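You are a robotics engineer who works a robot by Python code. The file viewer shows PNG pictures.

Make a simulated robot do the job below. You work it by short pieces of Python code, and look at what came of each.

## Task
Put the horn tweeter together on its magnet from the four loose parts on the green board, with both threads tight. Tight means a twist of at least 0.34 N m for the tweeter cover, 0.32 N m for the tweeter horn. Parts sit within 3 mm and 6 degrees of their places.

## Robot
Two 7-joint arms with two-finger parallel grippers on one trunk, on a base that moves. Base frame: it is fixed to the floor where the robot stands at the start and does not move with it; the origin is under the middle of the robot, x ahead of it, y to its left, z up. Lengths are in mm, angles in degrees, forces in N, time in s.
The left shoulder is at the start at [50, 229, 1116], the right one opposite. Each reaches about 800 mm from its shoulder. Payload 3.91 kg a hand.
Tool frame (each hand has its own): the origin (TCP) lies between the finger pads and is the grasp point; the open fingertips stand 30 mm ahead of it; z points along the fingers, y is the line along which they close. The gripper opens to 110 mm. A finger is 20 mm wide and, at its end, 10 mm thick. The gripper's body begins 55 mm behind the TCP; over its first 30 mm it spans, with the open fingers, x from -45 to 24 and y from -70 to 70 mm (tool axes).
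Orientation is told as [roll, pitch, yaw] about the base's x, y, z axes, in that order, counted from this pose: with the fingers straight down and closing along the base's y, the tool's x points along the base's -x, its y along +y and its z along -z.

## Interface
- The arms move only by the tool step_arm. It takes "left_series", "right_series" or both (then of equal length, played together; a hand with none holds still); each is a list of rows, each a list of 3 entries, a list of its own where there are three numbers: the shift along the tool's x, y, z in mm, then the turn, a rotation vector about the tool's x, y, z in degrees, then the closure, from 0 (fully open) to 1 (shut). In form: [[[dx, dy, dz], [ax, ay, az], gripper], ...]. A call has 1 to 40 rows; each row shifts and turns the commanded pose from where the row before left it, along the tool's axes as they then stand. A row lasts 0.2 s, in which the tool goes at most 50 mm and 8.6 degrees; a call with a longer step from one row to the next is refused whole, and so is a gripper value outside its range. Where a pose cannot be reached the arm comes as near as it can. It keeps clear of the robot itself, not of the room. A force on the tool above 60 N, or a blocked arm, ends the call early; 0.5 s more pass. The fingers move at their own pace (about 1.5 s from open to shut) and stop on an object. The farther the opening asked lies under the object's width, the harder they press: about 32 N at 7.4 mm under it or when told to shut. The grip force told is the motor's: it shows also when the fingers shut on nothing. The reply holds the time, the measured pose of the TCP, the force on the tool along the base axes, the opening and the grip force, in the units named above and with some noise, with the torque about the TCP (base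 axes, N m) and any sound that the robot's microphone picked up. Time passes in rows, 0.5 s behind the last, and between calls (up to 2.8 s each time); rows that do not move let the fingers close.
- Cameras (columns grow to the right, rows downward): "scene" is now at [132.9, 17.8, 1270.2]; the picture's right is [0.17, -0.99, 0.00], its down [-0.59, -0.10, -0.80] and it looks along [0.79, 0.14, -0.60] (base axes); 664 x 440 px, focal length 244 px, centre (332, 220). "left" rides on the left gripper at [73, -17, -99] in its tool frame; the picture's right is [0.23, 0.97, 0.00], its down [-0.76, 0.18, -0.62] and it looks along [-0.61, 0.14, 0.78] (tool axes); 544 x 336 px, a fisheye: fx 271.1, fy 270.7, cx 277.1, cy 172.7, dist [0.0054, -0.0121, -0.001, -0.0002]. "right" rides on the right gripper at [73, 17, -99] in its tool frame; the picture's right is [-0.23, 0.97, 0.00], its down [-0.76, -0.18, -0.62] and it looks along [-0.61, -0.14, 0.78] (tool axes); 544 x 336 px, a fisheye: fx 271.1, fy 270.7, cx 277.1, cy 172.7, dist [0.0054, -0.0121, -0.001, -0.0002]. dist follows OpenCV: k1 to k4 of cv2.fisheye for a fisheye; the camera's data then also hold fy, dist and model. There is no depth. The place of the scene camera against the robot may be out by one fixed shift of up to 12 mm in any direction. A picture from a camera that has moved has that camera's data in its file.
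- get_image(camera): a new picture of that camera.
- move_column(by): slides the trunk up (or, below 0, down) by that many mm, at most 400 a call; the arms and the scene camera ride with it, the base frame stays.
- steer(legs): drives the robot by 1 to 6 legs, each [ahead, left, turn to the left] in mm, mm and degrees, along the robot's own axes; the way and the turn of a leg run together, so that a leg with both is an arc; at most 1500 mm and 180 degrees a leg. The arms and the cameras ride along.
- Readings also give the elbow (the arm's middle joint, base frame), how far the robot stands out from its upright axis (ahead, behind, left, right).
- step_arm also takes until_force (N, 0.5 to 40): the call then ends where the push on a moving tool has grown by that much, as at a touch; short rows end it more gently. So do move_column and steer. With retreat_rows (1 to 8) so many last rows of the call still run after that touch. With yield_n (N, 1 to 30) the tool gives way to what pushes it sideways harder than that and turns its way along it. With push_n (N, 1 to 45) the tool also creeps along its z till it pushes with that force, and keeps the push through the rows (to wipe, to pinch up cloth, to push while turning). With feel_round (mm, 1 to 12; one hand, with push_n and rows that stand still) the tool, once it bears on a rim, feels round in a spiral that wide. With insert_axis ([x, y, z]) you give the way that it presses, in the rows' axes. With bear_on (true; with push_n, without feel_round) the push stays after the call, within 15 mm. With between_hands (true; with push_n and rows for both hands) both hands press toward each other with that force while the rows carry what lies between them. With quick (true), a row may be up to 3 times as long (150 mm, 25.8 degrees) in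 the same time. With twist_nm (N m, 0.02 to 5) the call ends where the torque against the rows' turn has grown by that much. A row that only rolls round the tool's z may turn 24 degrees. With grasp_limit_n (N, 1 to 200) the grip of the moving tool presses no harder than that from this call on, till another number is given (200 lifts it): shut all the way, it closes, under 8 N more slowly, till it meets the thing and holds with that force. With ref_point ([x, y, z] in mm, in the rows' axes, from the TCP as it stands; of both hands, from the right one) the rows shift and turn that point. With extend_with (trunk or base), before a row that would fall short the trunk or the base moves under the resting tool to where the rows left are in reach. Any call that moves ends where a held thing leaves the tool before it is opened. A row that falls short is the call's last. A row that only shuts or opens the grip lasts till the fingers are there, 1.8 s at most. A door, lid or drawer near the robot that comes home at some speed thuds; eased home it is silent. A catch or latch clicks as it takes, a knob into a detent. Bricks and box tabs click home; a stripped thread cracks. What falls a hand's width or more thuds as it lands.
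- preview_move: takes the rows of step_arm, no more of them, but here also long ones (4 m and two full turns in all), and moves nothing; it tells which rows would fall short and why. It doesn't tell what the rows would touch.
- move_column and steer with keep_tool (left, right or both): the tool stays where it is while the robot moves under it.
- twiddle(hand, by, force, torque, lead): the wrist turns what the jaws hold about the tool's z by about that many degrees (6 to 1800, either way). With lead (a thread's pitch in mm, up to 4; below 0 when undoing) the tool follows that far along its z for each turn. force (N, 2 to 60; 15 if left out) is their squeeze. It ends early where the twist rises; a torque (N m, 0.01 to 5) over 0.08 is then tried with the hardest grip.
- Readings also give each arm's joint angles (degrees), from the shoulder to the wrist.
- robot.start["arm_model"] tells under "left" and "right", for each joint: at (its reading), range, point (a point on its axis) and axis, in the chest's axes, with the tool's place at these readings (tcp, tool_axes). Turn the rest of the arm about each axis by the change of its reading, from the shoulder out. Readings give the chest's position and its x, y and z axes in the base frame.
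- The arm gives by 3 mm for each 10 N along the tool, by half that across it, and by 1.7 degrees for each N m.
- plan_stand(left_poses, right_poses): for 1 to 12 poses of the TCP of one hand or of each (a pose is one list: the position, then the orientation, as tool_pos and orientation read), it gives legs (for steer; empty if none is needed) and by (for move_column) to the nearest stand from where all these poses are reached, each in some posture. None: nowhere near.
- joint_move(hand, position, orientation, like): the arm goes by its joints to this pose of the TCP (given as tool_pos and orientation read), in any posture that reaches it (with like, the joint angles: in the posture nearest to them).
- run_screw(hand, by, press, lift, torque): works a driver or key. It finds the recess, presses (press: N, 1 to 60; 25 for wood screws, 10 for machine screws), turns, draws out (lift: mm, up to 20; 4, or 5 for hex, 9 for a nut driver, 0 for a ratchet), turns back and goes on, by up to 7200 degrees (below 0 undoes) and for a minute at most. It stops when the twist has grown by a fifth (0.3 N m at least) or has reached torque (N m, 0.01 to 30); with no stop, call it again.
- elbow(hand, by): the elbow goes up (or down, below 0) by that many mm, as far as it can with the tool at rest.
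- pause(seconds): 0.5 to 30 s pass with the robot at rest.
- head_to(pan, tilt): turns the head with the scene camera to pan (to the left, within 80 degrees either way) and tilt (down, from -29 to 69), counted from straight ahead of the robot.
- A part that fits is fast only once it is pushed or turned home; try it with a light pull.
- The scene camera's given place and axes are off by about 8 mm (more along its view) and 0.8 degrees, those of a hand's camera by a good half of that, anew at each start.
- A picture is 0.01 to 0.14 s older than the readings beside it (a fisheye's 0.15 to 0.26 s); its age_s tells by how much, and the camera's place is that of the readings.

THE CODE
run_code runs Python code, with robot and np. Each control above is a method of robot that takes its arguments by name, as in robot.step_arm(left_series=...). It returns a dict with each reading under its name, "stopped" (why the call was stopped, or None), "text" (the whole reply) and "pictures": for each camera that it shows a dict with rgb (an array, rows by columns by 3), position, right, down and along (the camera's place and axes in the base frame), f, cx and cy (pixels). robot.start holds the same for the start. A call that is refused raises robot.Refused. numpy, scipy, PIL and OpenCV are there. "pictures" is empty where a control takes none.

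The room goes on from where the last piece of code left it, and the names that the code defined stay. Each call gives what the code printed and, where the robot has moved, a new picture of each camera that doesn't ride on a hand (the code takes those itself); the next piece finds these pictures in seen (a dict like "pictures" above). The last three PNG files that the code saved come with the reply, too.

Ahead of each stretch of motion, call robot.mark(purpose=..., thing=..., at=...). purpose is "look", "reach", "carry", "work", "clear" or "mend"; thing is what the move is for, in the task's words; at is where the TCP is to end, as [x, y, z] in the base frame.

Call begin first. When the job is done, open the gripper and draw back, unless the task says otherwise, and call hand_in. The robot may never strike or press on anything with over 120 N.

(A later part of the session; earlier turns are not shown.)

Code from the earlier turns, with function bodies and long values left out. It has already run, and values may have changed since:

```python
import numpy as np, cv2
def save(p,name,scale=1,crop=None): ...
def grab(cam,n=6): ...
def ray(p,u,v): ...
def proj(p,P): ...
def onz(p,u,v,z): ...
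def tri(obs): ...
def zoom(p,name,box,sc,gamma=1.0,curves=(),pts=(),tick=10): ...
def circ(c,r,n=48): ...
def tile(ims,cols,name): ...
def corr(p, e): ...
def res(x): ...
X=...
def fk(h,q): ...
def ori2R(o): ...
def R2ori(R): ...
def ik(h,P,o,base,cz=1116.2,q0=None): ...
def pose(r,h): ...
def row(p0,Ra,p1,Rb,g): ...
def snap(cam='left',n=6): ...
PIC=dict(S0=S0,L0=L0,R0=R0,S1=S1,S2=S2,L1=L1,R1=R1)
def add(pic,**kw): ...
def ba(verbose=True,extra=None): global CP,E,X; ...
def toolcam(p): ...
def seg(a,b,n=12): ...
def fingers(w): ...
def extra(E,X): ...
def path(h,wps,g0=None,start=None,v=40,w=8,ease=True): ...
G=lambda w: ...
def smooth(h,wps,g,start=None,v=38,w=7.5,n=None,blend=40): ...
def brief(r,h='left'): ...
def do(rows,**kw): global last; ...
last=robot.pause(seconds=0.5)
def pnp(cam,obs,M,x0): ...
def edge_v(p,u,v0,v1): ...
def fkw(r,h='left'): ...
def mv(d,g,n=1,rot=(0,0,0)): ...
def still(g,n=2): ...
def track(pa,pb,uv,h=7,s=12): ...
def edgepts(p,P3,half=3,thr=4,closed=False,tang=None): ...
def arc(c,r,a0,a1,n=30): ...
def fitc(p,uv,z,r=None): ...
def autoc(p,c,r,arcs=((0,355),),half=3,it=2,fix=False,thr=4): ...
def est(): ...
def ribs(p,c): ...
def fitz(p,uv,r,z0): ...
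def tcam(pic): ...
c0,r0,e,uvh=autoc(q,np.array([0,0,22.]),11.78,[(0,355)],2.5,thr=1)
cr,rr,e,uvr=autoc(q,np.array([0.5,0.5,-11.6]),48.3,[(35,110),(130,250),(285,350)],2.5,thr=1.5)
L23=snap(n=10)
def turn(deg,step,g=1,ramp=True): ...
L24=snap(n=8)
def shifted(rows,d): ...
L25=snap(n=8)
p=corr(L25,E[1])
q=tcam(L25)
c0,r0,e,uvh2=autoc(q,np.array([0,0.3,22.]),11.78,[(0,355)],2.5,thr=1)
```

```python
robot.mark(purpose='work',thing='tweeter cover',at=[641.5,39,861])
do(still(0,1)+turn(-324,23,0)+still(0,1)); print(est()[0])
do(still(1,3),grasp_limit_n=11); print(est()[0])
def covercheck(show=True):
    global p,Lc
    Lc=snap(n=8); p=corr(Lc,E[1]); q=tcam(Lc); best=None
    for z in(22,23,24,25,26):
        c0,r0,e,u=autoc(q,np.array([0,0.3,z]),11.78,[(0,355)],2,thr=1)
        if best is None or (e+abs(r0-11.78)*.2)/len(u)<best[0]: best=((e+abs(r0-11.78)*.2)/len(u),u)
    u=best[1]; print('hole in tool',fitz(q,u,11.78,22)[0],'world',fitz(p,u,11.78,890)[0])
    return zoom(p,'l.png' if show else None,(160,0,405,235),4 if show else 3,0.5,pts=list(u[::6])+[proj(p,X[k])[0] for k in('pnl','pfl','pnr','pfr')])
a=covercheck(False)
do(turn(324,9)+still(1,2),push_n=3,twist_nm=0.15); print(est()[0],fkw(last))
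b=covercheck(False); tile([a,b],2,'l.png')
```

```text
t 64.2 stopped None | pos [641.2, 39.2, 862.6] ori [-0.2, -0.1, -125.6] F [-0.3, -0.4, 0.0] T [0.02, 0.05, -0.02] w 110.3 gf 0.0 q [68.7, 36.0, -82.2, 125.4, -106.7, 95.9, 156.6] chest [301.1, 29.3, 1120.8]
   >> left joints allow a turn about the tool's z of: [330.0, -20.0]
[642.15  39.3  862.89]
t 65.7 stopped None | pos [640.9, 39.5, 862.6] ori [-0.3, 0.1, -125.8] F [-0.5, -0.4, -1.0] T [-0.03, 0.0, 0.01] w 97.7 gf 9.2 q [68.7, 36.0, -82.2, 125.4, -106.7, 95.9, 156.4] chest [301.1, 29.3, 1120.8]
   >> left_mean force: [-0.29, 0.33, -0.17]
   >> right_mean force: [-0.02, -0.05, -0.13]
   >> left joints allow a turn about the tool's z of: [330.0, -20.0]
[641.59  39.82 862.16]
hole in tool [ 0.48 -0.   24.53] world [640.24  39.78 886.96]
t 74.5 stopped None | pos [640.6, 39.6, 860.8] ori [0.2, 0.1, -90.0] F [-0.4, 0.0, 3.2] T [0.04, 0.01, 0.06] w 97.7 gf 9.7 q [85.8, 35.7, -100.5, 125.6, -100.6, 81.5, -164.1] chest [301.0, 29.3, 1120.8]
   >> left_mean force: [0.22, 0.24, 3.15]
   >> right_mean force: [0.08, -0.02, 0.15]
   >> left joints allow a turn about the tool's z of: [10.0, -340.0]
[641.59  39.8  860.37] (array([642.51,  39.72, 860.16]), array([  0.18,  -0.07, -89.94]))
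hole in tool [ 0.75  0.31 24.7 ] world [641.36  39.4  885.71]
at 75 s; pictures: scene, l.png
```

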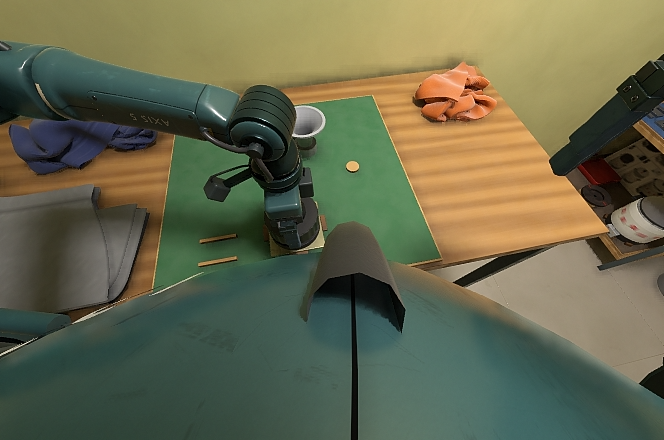

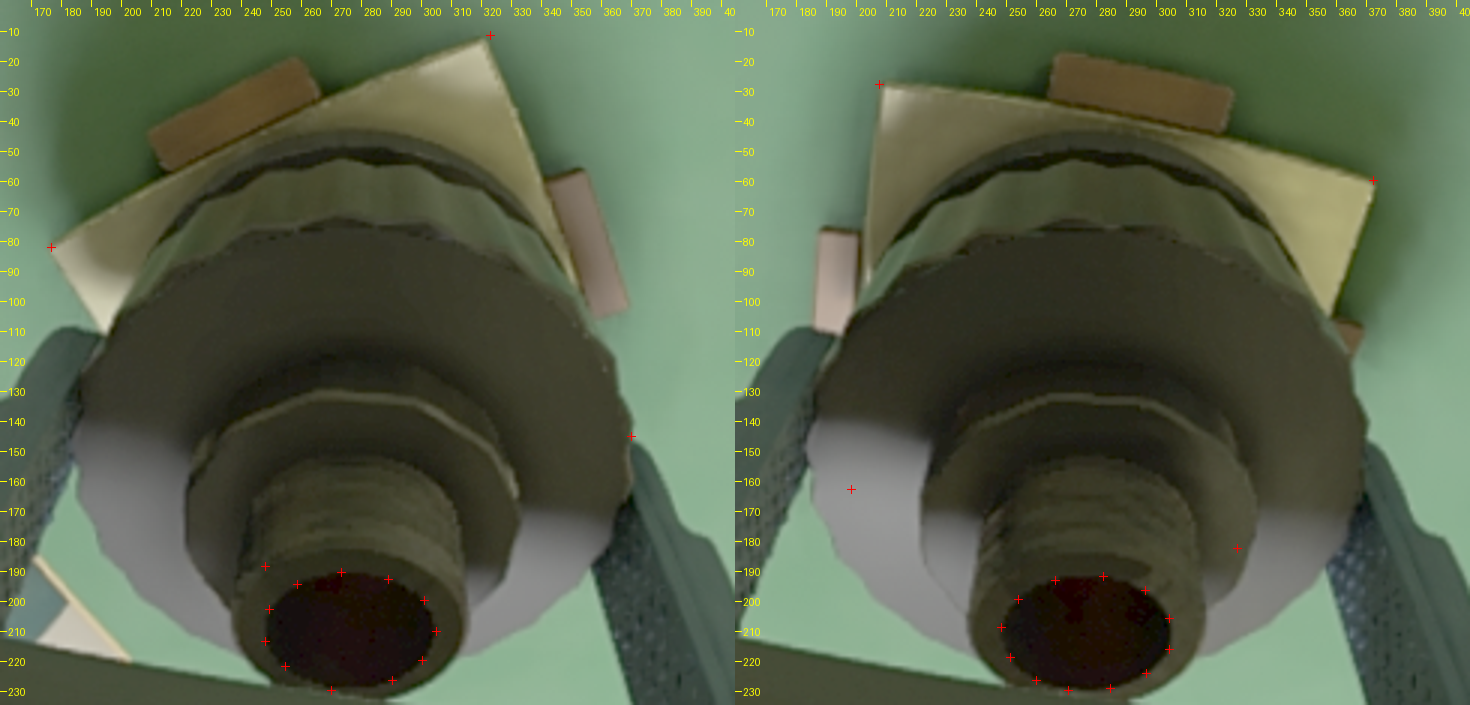

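```python
robot.mark(purpose='work',thing='tweeter cover',at=[641.5,39.5,859])
do(still(0,1)+[[[0,0,-1.0],[0,0,-7],0.]]+turn(-317,23,0)+still(0,1)+still(1,3)); print(est()[0])
a=covercheck(False)
do(turn(324,9)+still(1,2),push_n=3,twist_nm=0.15); print(est()[0],fkw(last))
b=covercheck(False); tile([a,b],2,'l.png')
```

```text
t 80.3 stopped None | pos [641.3, 38.4, 861.1] ori [-0.2, 0.1, -125.8] F [-0.3, 0.1, 0.4] T [0.04, 0.02, 0.01] w 96.5 gf 8.9 q [62.5, 34.9, -76.1, 125.4, -109.7, 100.7, 154.9] chest [301.1, 29.3, 1120.5]
   >> left_mean force: [-0.36, 0.24, 0.15]
   >> right_mean force: [0.02, -0.05, -0.05]
   >> left joints allow a turn about the tool's z of: [330.0, -20.0]
[641.3   38.94 860.93]
hole in tool [-0.11  0.03 24.4 ] world [640.21  39.58 886.16]
t 88.7 stopped None | pos [641.1, 38.9, 859.1] ori [0.2, 0.2, -89.9] F [0.4, 0.0, 3.0] T [-0.01, -0.04, 0.06] w 96.5 gf 9.4 q [83.5, 35.7, -98.4, 125.4, -101.5, 83.4, -164.3] chest [301.0, 29.3, 1120.5]
   >> left_mean force: [0.32, 0.07, 2.86]
   >> right_mean force: [-0.44, -0.07, -0.16]
   >> left joints allow a turn about the tool's z of: [10.0, -340.0]
[641.57  39.19 858.67] (array([642.04,  39.28, 858.4 ]), array([  0.12,   0.18, -89.9 ]))
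hole in tool [ 0.32  0.4  24.36] world [641.4   39.   883.73]
at 89 s; pictures: scene, l.png
```

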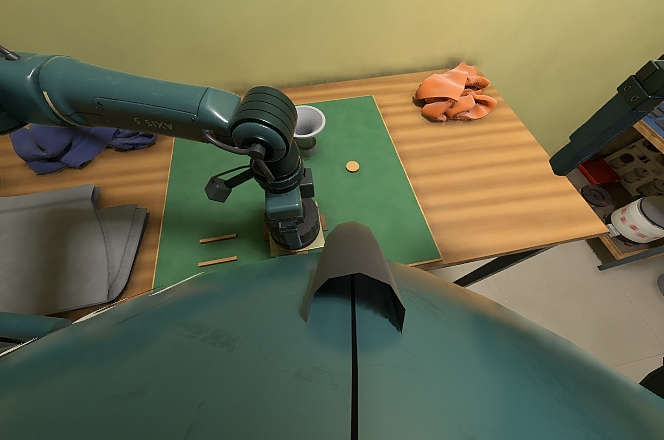

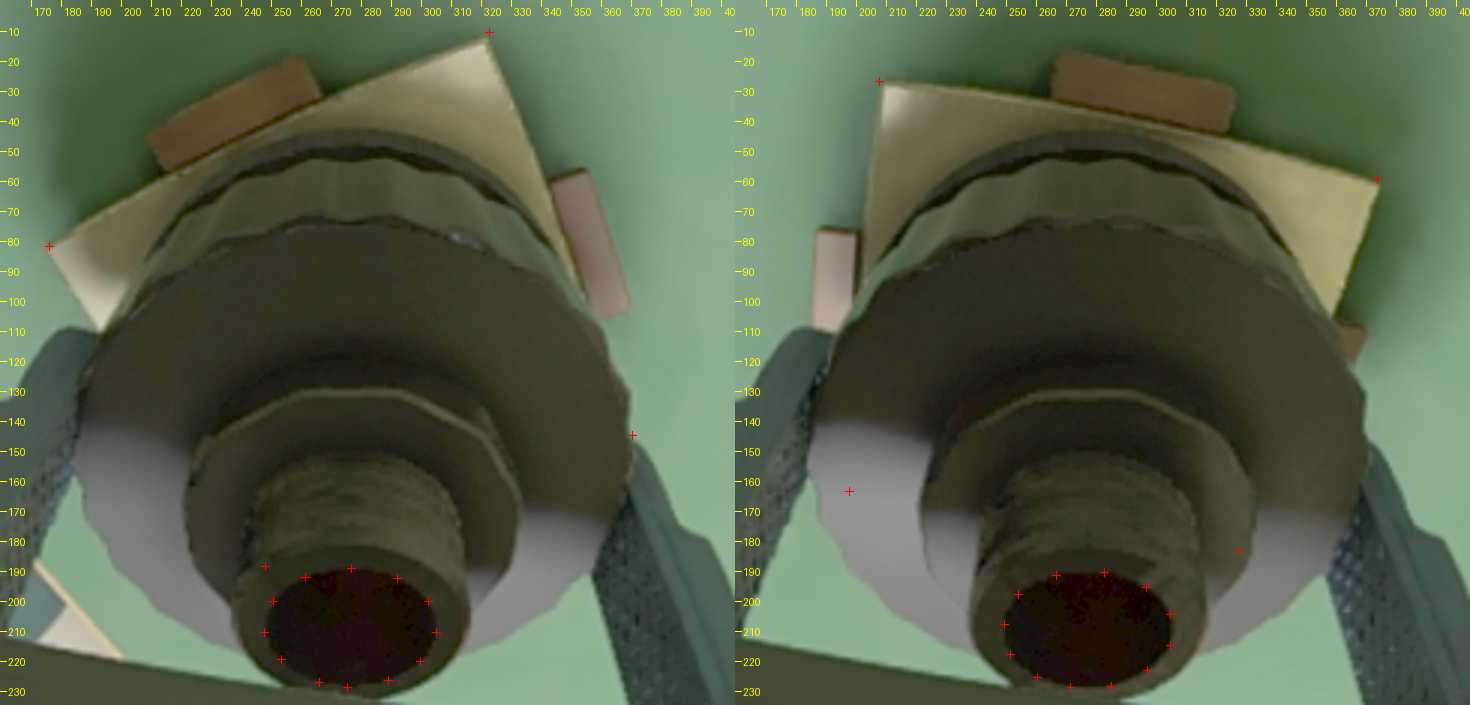

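```python
robot.mark(purpose='work',thing='tweeter cover',at=[641.5,39.3,857.5])
do(still(0,1)+[[[0,0,-1.0],[0,0,-7],0.]]+turn(-317,23,0)+still(0,1)+still(1,3)); print(est()[0])
a=covercheck(False)
do(turn(324,9)+still(1,2),push_n=3,twist_nm=0.15); print(est()[0],fkw(last))
b=covercheck(False); tile([a,b],2,'l.png')
```

```text
t 94.6 stopped None | pos [640.9, 38.8, 859.0] ori [-0.3, 0.2, -125.6] F [0.5, -0.9, 0.1] T [0.0, 0.01, 0.02] w 97.7 gf 9.5 q [60.7, 34.5, -74.9, 125.2, -110.9, 101.8, 154.6] chest [299.5, 30.6, 1122.2]
   >> left_mean force: [-0.13, 0.06, 0.24]
   >> right_mean force: [-0.01, -0.13, 0.13]
   >> left joints allow a turn about the tool's z of: [330.0, -20.0]
[640.34  39.68 859.11]
hole in tool [-0.36 -0.07 25.03] world [639.91  40.15 884.91]
t 97.3 stopped stopped in row 12 (left hand): the torque grew by the amount asked; the commanded pose is now the measured one | pos [641.4, 39.5, 856.9] ori [0.0, 0.0, 151.0] F [1.3, -1.6, 0.0] T [-0.05, -0.04, -0.15] w 97.6 gf 9.3 q [67.6, 36.0, -82.1, 125.3, -107.9, 95.8, 73.0] chest [299.7, 30.5, 1122.1]
   >> left joints allow a turn about the tool's z of: [250.0, -100.0]
   >> stopped in row 12 (left hand): the torque grew by the amount asked; the commanded pose is now the measured one
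[641.51  40.3  857.43] (array([641.29,  40.89, 858.7 ]), array([ -0.01,  -0.05, 151.04]))
hole in tool [ 0.7   0.17 25.25] world [641.47  40.93 882.88]
at 97 s; pictures: scene, l.png
```

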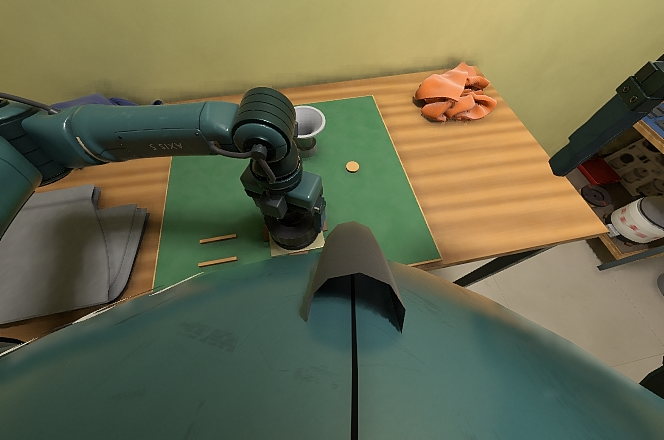

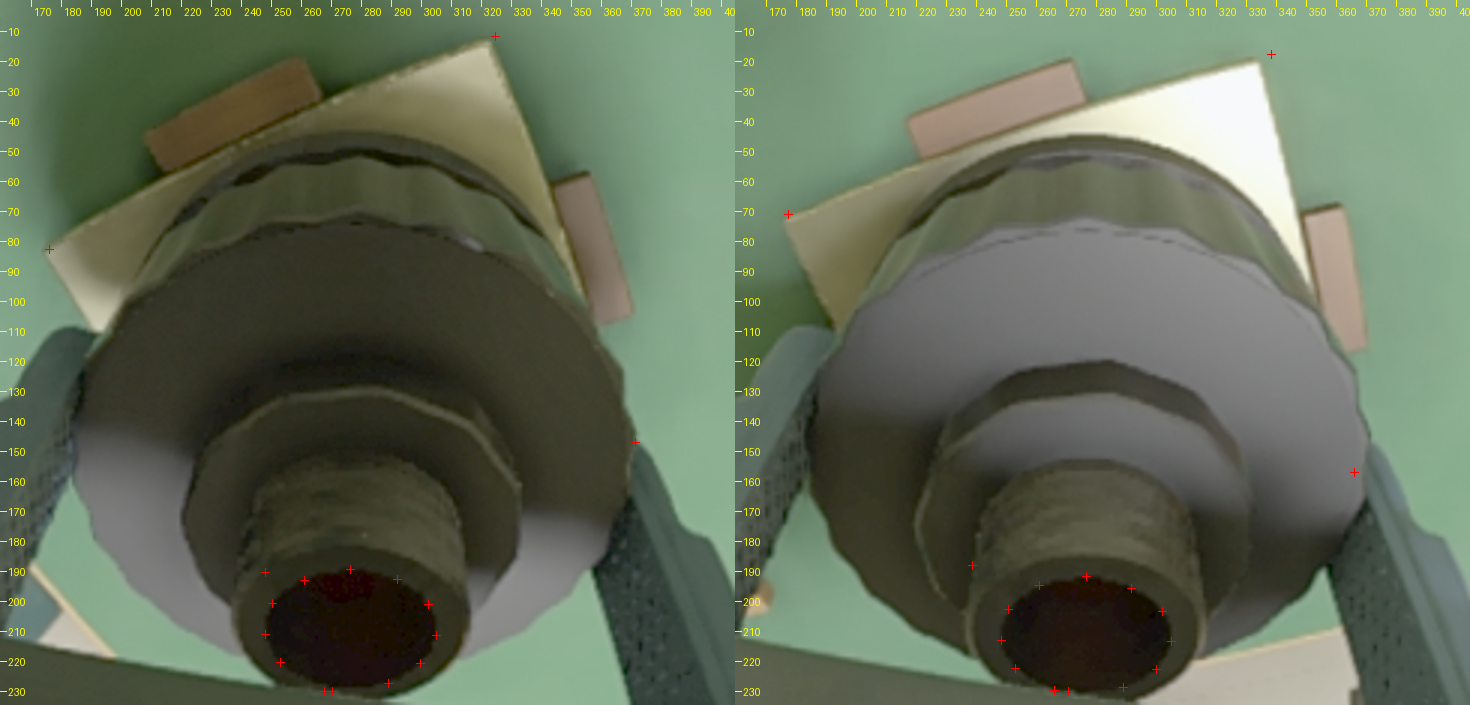

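```python
def tz(n=8):
    return last['left_ft_torque'][2]
robot.mark(purpose='work',thing='tweeter cover',at=[641.4,39.5,857])
do(still(1,1)+turn(4,1,ramp=False)+still(1,2),twist_nm=0.7,grasp_limit_n=24)
```

```text
t 98.8 stopped None | pos [641.4, 39.5, 856.9] ori [0.0, -0.1, 148.1] F [-0.7, -0.2, 0.1] T [-0.01, 0.01, 0.28] w 97.1 gf 21.4 q [67.8, 36.0, -82.4, 125.2, -107.8, 95.6, 70.1] chest [299.4, 30.6, 1122.1]
   >> left_mean force: [-0.62, -0.02, 0.29]
   >> right_mean force: [0.47, 0.34, -0.21]
   >> left joints allow a turn about the tool's z of: [240.0, -110.0]
at 99 s; pictures: scene
```

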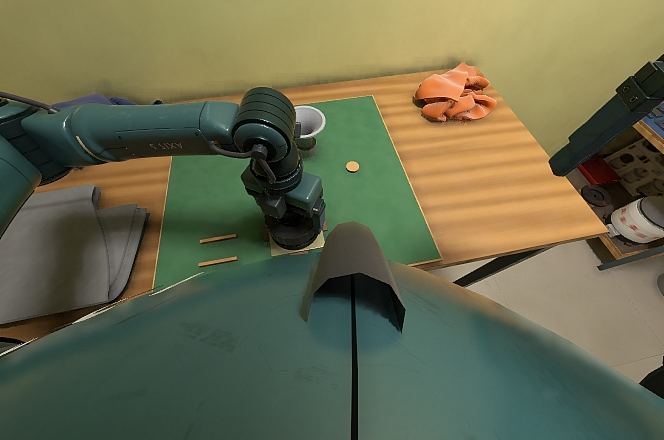

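```python
a=covercheck(False)
do(turn(4,1,ramp=False)+still(1,2),twist_nm=0.35)
b=covercheck(False); tile([a,b],2,'l.png')
```

```text
hole in tool [ 0.7   0.16 25.26] world [641.35  40.8  885.52]
t 100.1 stopped None | pos [641.4, 39.5, 856.8] ori [-0.1, -0.1, 144.1] F [2.4, -1.2, 0.1] T [0.06, -0.01, 0.43] w 97.1 gf 21.1 q [68.1, 36.0, -82.7, 125.3, -107.7, 95.4, 66.3] chest [299.7, 30.5, 1122.1]
   >> left_mean force: [2.72, -0.79, 0.27]
   >> right_mean force: [0.0, 0.27, -0.03]
   >> left joints allow a turn about the tool's z of: [240.0, -110.0]
hole in tool [ 0.77  0.17 25.15] world [641.51  40.13 884.73]
at 100 s; pictures: scene, l.png
```

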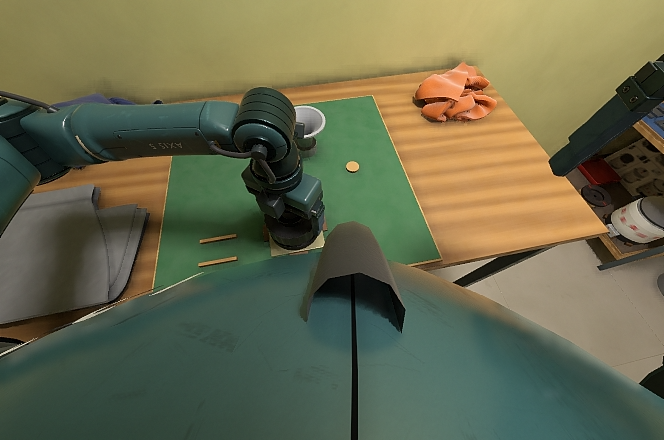

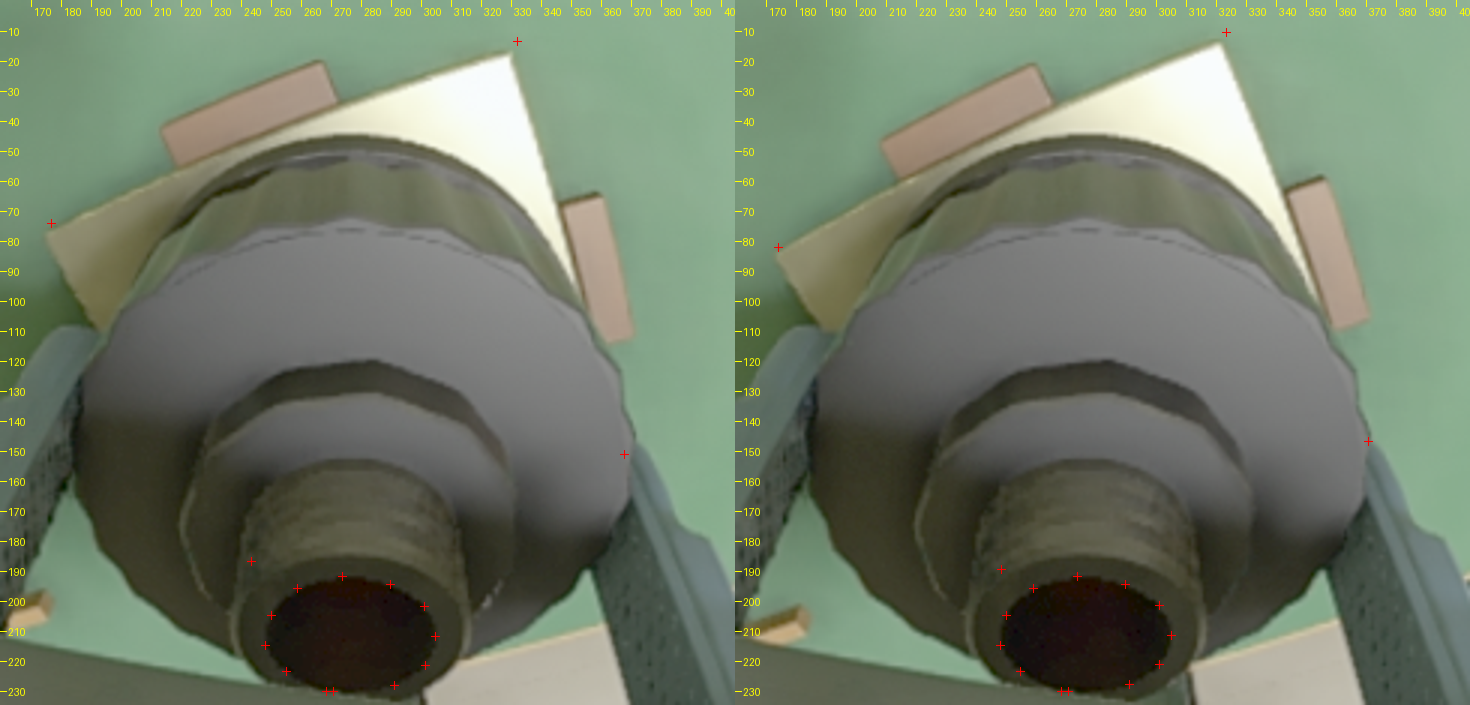

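```python
do(turn(3,1,ramp=False)+still(1,2),twist_nm=0.25)
b=covercheck(True)
# horn: measure from the pictures already taken
hx=X['horn']; ims=[]
for n,box,sc in [('S2',(262,95,342,170),8),('L1',(170,105,250,180),8),('L6',(410,160,530,280),5),('S0',(350,175,400,225),12)]:
    cv=[circ([hx[0],hx[1],z],r) for z,r in[(789.5,27),(811,27),(hx[2],49),(811,17.5),(835,20)]]
    ims.append(zoom(CP[n],None,box,sc,.6,curves=cv))
tile(ims,2,'s.png')
```

```text
t 101.2 stopped None | pos [640.6, 38.5, 856.8] ori [0.0, -0.1, 141.2] F [1.7, -0.4, 0.0] T [-0.08, 0.04, 0.4] w 97.1 gf 21.7 q [68.3, 36.0, -82.9, 125.4, -107.7, 95.2, 63.4] chest [299.6, 30.6, 1122.2]
   >> left_mean force: [1.7, 0.05, -0.1]
   >> right_mean force: [0.0, 0.01, -0.02]
   >> left joints allow a turn about the tool's z of: [240.0, -110.0]
hole in tool [ 0.62  0.18 25.22] world [642.13  40.14 884.08]
at 101 s; pictures: scene, l.png, s.png
```

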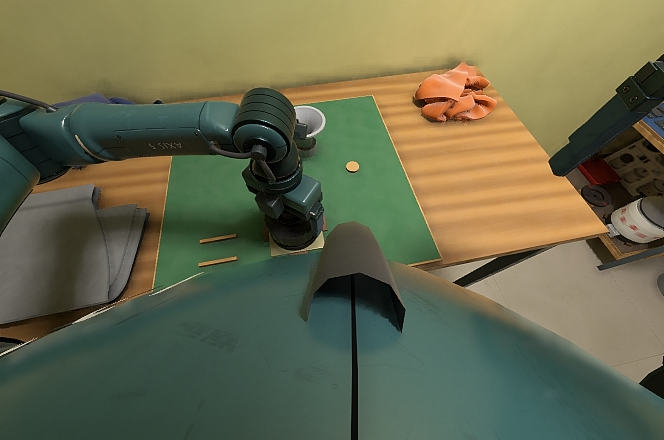

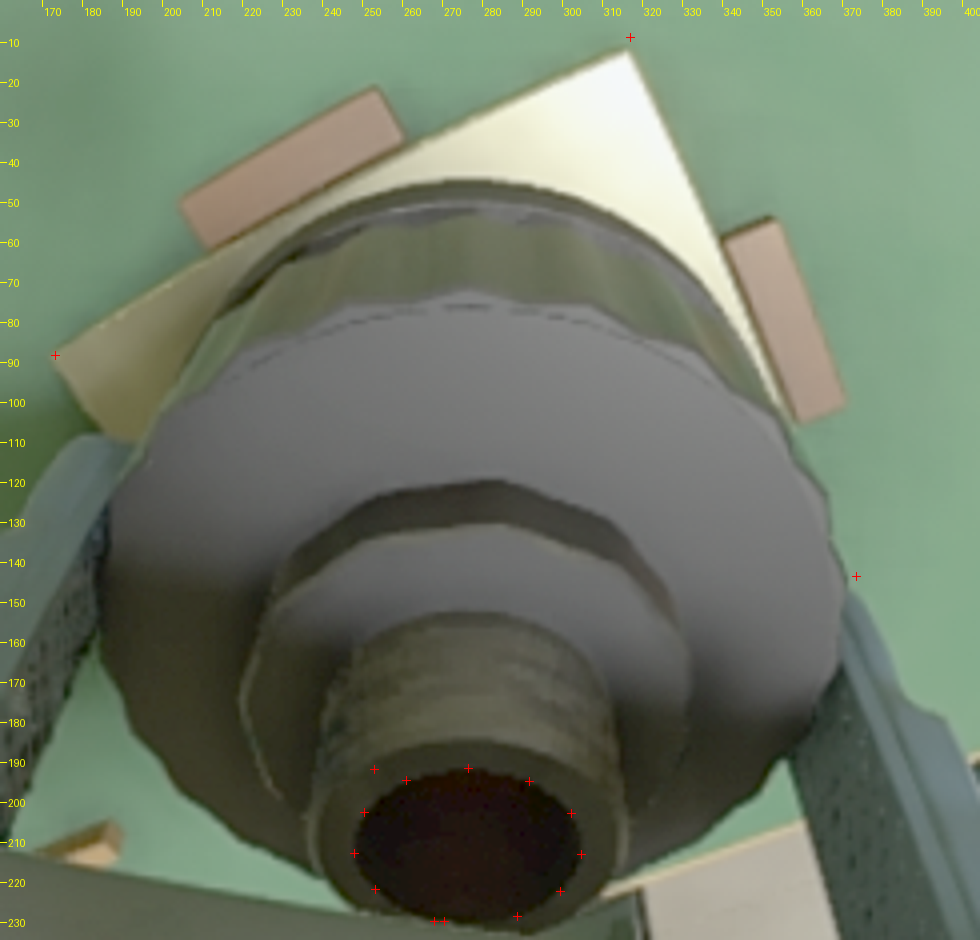

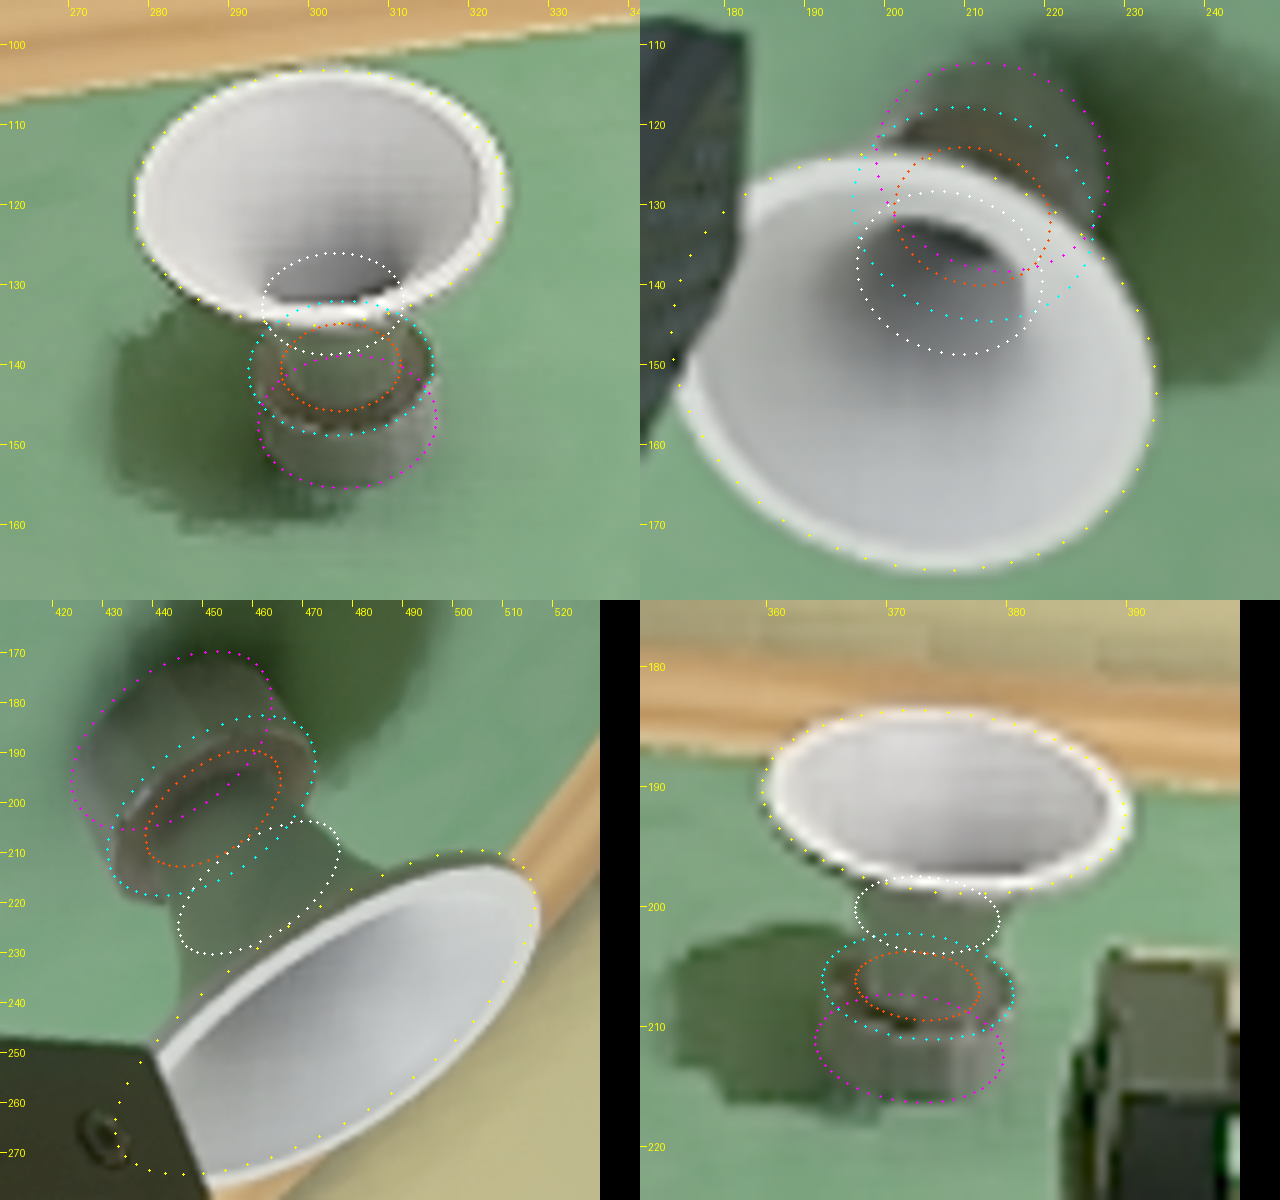

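```python
do(turn(6,1.2,ramp=False)+still(1,1),twist_nm=0.2)
ts=[last['left_ft_torque'][2]]
last=robot.pause(seconds=0.5); ts.append(last['left_ft_torque'][2]); print(ts); brief(last)
```

```text
t 104.1 stopped None | pos [640.7, 38.7, 856.8] ori [0.0, 0.0, 135.7] F [-1.2, -0.3, 0.3] T [0.01, 0.0, 0.52] w 97.1 gf 21.3 q [68.7, 36.1, -83.4, 125.4, -107.4, 94.9, 58.0] chest [299.4, 30.6, 1122.2]
   >> left joints allow a turn about the tool's z of: [230.0, -120.0]
[0.52, 0.53]
t 104.6 stopped None | pos [640.7, 38.7, 856.8] ori [0.0, 0.0, 135.7] F [-0.6, -0.5, -0.9] T [0.03, 0.01, 0.53] w 97.1 gf 21.7 q [68.7, 36.1, -83.3, 125.4, -107.4, 94.9, 58.0] chest [299.4, 30.6, 1122.2]
   >> left_mean force: [-1.0, -0.21, 0.1]
   >> right_mean force: [-0.05, 0.02, 0.25]
at 105 s; pictures: scene
```

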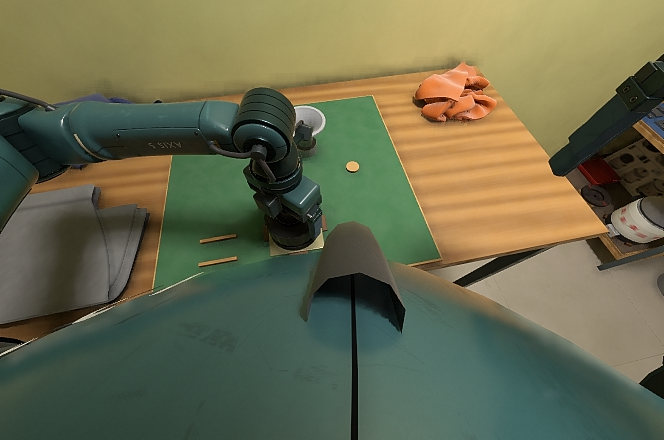

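```python
robot.mark(purpose='clear',thing='tweeter cover',at=[641,39,925])
do(still(0,1)+mv([0,0,12],0,1))
s0=est(); print(s0[0])
rows=smooth('left',[([s0[0][0],s0[0][1],934],[0,0,138]),([851.5,-6,936],[0,0,192]),([851.5,-6,917],[0,0,192])],0,start=s0,v=36,blend=25)
pv=robot.preview_move(left_series=rows+[[[0,0,55],[0,0,0],0]])['text']; print(len(rows),pv)
if pv.startswith('every'):
    robot.mark(purpose='reach',thing='tweeter horn',at=[851.5,-6,864])
    do(rows+still(0,2)); print(est()[0])
    L30=snap(n=8); PIC.update(L30=L30); p=corr(L30,E[1])
    c,r_,e,uv=autoc(p,hx,48.7,[(-50,70),(130,250)],5); print('mouth',c,r_,e)
    zoom(p,'l.png',(150,30,415,250),5,0.8,pts=uv,curves=[circ([c[0],c[1],789.5],26.5)])
```

```text
t 105.7 stopped None | pos [640.2, 39.3, 869.9] ori [0.1, -0.1, 134.6] F [-0.5, 0.2, 0.4] T [-0.01, -0.03, 0.0] w 109.8 gf 0.0 q [69.9, 36.1, -82.2, 126.0, -105.5, 96.0, 57.5] chest [299.4, 30.6, 1122.1]
   >> left joints allow a turn about the tool's z of: [230.0, -120.0]
[640.06  40.31 870.4 ]
12 every row is in reach
t 108.5 stopped None | pos [852.9, -7.7, 916.5] ori [-0.2, 0.2, -168.2] F [0.0, 0.3, 0.7] T [0.01, -0.02, 0.04] w 109.8 gf 0.0 q [81.7, 21.9, -79.3, 74.6, -99.8, 95.4, 78.2] chest [301.1, 29.2, 1122.0]
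   >> left_mean force: [0.24, -0.09, 0.22]
   >> right_mean force: [-0.09, 0.11, 0.31]
   >> left joints allow a turn about the tool's z of: [250.0, -90.0]
[853.14  -7.61 916.6 ]
mouth [850.83  -4.55 872.56] 46.95759298834695 0.2225842146689061
at 109 s; pictures: scene, l.png
```

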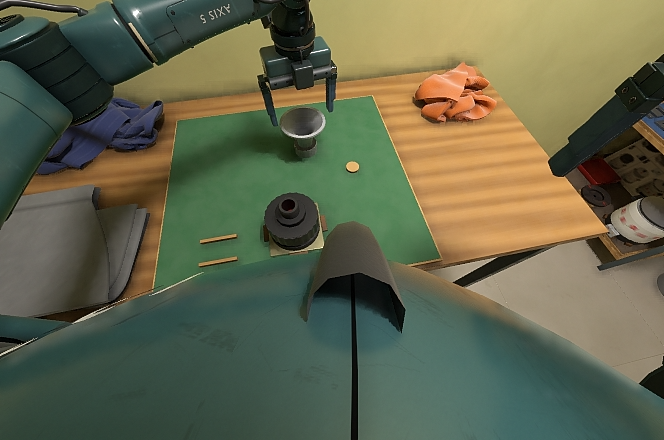

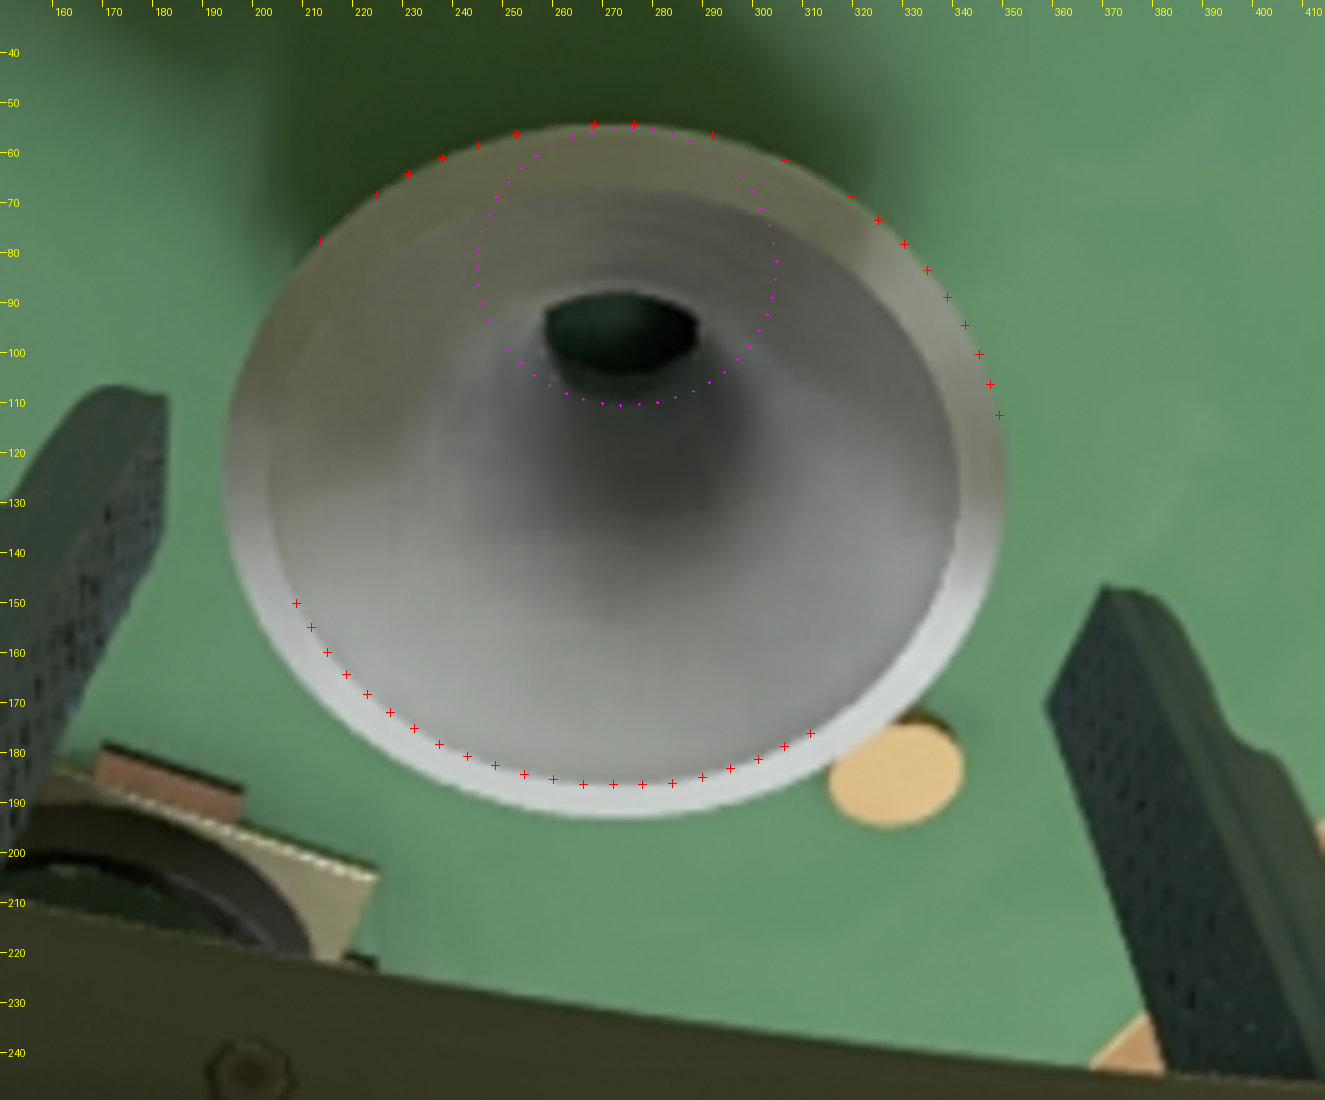

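```python
man=[(194,122),(213.5,78),(272,54.2),(330,78),(350.8,124),(333,169),(272,193.2),(214,170)]
c,r_,e=fitc(p,man,872); c,r_,e,uvo=autoc(p,c,r_,[(0,355)],2); print(c,r_,e)
add('L30',horn=tuple(proj(p,c)[0]))
for n in('L1','S2','L6'):
    cc,rr,ee,uu=autoc(CP[n],hx+([0,-2,0] if n=='L6' else 0),49,[(-60,120)] if n!='S2' else [(-120,120)],2.0); print(n,cc,rr,ee)
for z in(870,872,874):
    print(z,fitc(p,uvo,z)[:2],onz(CP['L1'],203.4,151.2,z),onz(CP['S2'],301.7,118.2,z))
print('tcp by camera',L30['position']-L30['tR']@np.array([73.42,-16.5,-99.1]))
```

```text
[847.1   -5.55 872.  ] 50.087862874907515 0.18083941134255355
L1 [852.29  -6.37 872.56] 49.36525318164996 0.1121861789754881
S2 [852.68  -6.3  872.56] 49.5138849916594 0.1775019195000347
L6 [858.68 -10.99 872.56] 51.56642208814777 0.16787756762114014
870 (array([846.03,  -5.99, 870.  ]), np.float64(50.76826042374157)) [853.54  -5.88 870.  ] [856.41  -6.26 870.  ]
872 (array([847.1 ,  -5.55, 872.  ]), np.float64(50.087862874907515)) [852.22  -5.16 872.  ] [853.97  -6.21 872.  ]
874 (array([848.17,  -5.11, 874.  ]), np.float64(49.40746200695359)) [850.9   -4.44 874.  ] [851.53  -6.16 874.  ]
tcp by camera [852.27  -6.76 917.19]
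at 109 s; pictures: none, as the robot has not moved
```

```python
s0=est(); t=s0[0]+[-3.5,1.9,0]
robot.mark(purpose='reach',thing='tweeter horn',at=[float(t[0]),float(t[1]),866])
rows=smooth('left',[([t[0],t[1],908],[0,0,-168.2]),([t[0],t[1],866],[0,0,-168.2])],0,start=s0,n=6,blend=4)
do(rows+still(0,2)); print(est()[0])
L31=snap(n=8); q=tcam(L31)
zoom(q,'l.png',(140,50,425,260),5,0.7,curves=[circ([0,0.3,8],49.2),circ([0,0.3,-77],26.5)])
```

```text
t 110.4 stopped None | pos [847.9, -6.5, 865.7] ori [0.0, 0.0, -168.2] F [-0.2, 0.4, 0.5] T [0.01, 0.01, -0.01] w 109.8 gf 0.1 q [76.9, 22.5, -81.2, 75.0, -102.6, 90.2, 78.0] chest [301.1, 29.2, 1122.0]
   >> left_mean force: [-0.11, -0.14, -0.41]
   >> right_mean force: [0.12, 0.36, 0.04]
   >> left joints allow a turn about the tool's z of: [250.0, -90.0]
[848.52  -6.24 865.83]
at 110 s; pictures: scene, l.png
```

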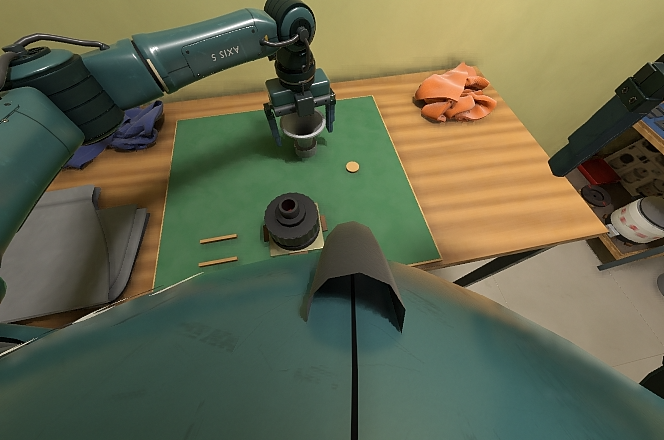

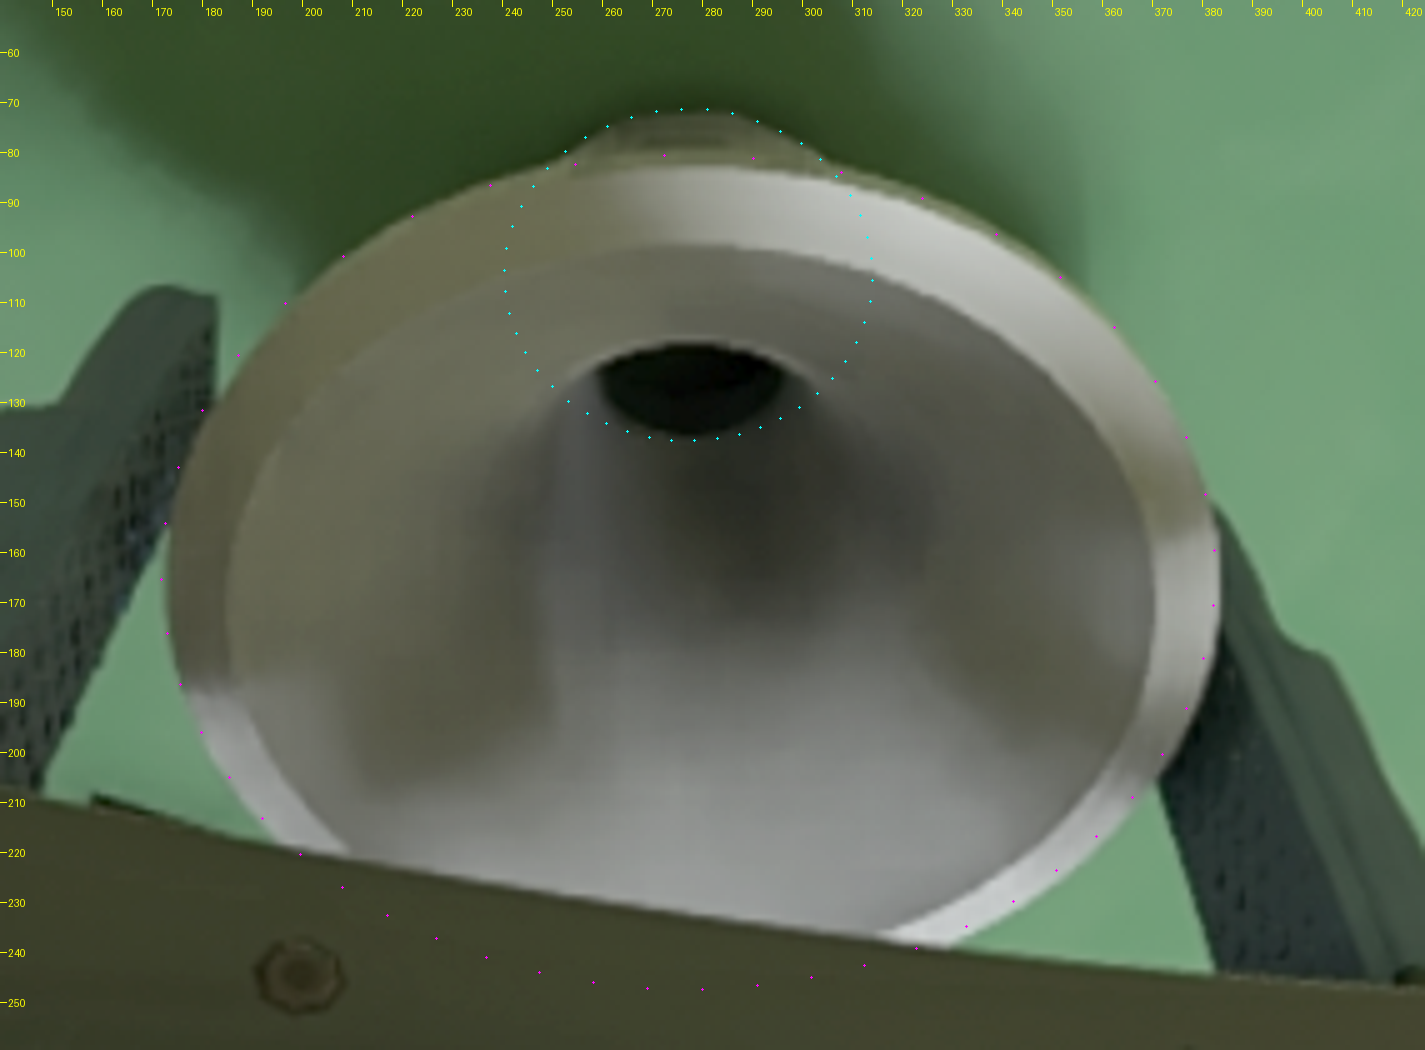

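```python
def horncheck(pic,c0=np.array([0.6,0.6,8.5])):
    q=tcam(pic)
    c,r_,e,uv=autoc(q,c0,49.2,[(45,125),(250,305)],3,thr=2); c1,r1,e1,uv1=autoc(q,c,r_*43.4/49.2,[(35,190),(250,300)],2.5,thr=1)
    return c,r_,e,uv,c1,r1,e1,uv1
do(still(1,3))
L32=snap(n=8); h32=horncheck(L32); print(h32[:3],h32[4:7]); h31=horncheck(L31); print(h31[:3],h31[4:7])
if last['left_grasp_force']>15 and last['left_grip_width']>92:
    s0=est()
    rows=smooth('left',[([s0[0][0],s0[0][1],900],[0,0,-168]),([770,10,985],[0,0,-152]),([641,39.4,988],[0,0,-122]),([641,39.4,971],[0,0,-122])],1,start=s0,v=24,blend=30)
    pv=robot.preview_move(left_series=rows)['text']; print(len(rows),pv)
    if pv.startswith('every'):
        robot.mark(purpose='carry',thing='tweeter horn',at=[641,39.4,958])
        do(rows+still(1,2)); print(est()[0])
        L33=snap(n=10); PIC.update(L33=L33); p=corr(L33,E[1]); h33=horncheck(L33); print(h33[:3],h33[4:7])
        cv=[circ([641.2,39,z],r) for z,r in[(818.3,48.3),(850.3,48.3),(858.5,27)]]
        zoom(p,'l.png',(150,10,415,245),5,0.6,curves=cv,pts=list(h32[3][::3])+list(h32[7][::3])+[proj(p,X[k])[0] for k in('pnl','pfl')])
        zoom(tcam(L32),'r.png',(150,10,415,245),3,0.6,curves=[circ([0,0.3,-77],26.5)])
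```

```text
t 111.8 stopped None | pos [848.0, -6.6, 865.6] ori [0.0, 0.0, -168.2] F [-0.2, -0.2, 0.5] T [0.0, -0.02, 0.0] w 94.6 gf 20.8 q [76.9, 22.5, -81.2, 74.9, -102.7, 90.2, 78.0] chest [301.1, 29.2, 1122.0]
   >> left_mean force: [-0.07, 0.17, -0.1]
   >> right_mean force: [0.02, -0.07, 0.01]
   >> left joints allow a turn about the tool's z of: [250.0, -90.0]
(array([0.86, 0.45, 8.5 ]), np.float64(49.36938417673801), np.float64(0.0956743417284045)) (array([0.72, 0.44, 8.5 ]), np.float64(43.23412547942509), np.float64(0.0966843628964078))
(array([0.72, 0.91, 8.5 ]), np.float64(49.36281251718787), np.float64(0.03858788922295986)) (array([0.69, 0.77, 8.5 ]), np.float64(43.19689131568679), np.float64(0.08221619375370537))
15 every row is in reach
t 115.3 stopped None | pos [641.0, 39.9, 971.0] ori [0.0, -0.1, -121.9] F [-0.1, 0.2, -0.3] T [0.01, -0.01, -0.03] w 94.6 gf 21.4 q [89.5, 36.2, -81.2, 126.8, -85.1, 96.9, 163.8] chest [301.1, 29.2, 1122.3]
   >> left_mean force: [0.01, 0.28, -1.18]
   >> right_mean force: [-0.54, -0.04, -0.11]
   >> left joints allow a turn about the tool's z of: [330.0, -10.0]
[641.21  39.91 971.02]
(array([0.83, 0.46, 8.5 ]), np.float64(49.37323275742792), np.float64(0.08160936277440456)) (array([0.76, 0.45, 8.5 ]), np.float64(43.23740866151355), np.float64(0.08085227781661075))
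at 115 s; pictures: scene, l.png, r.png
```

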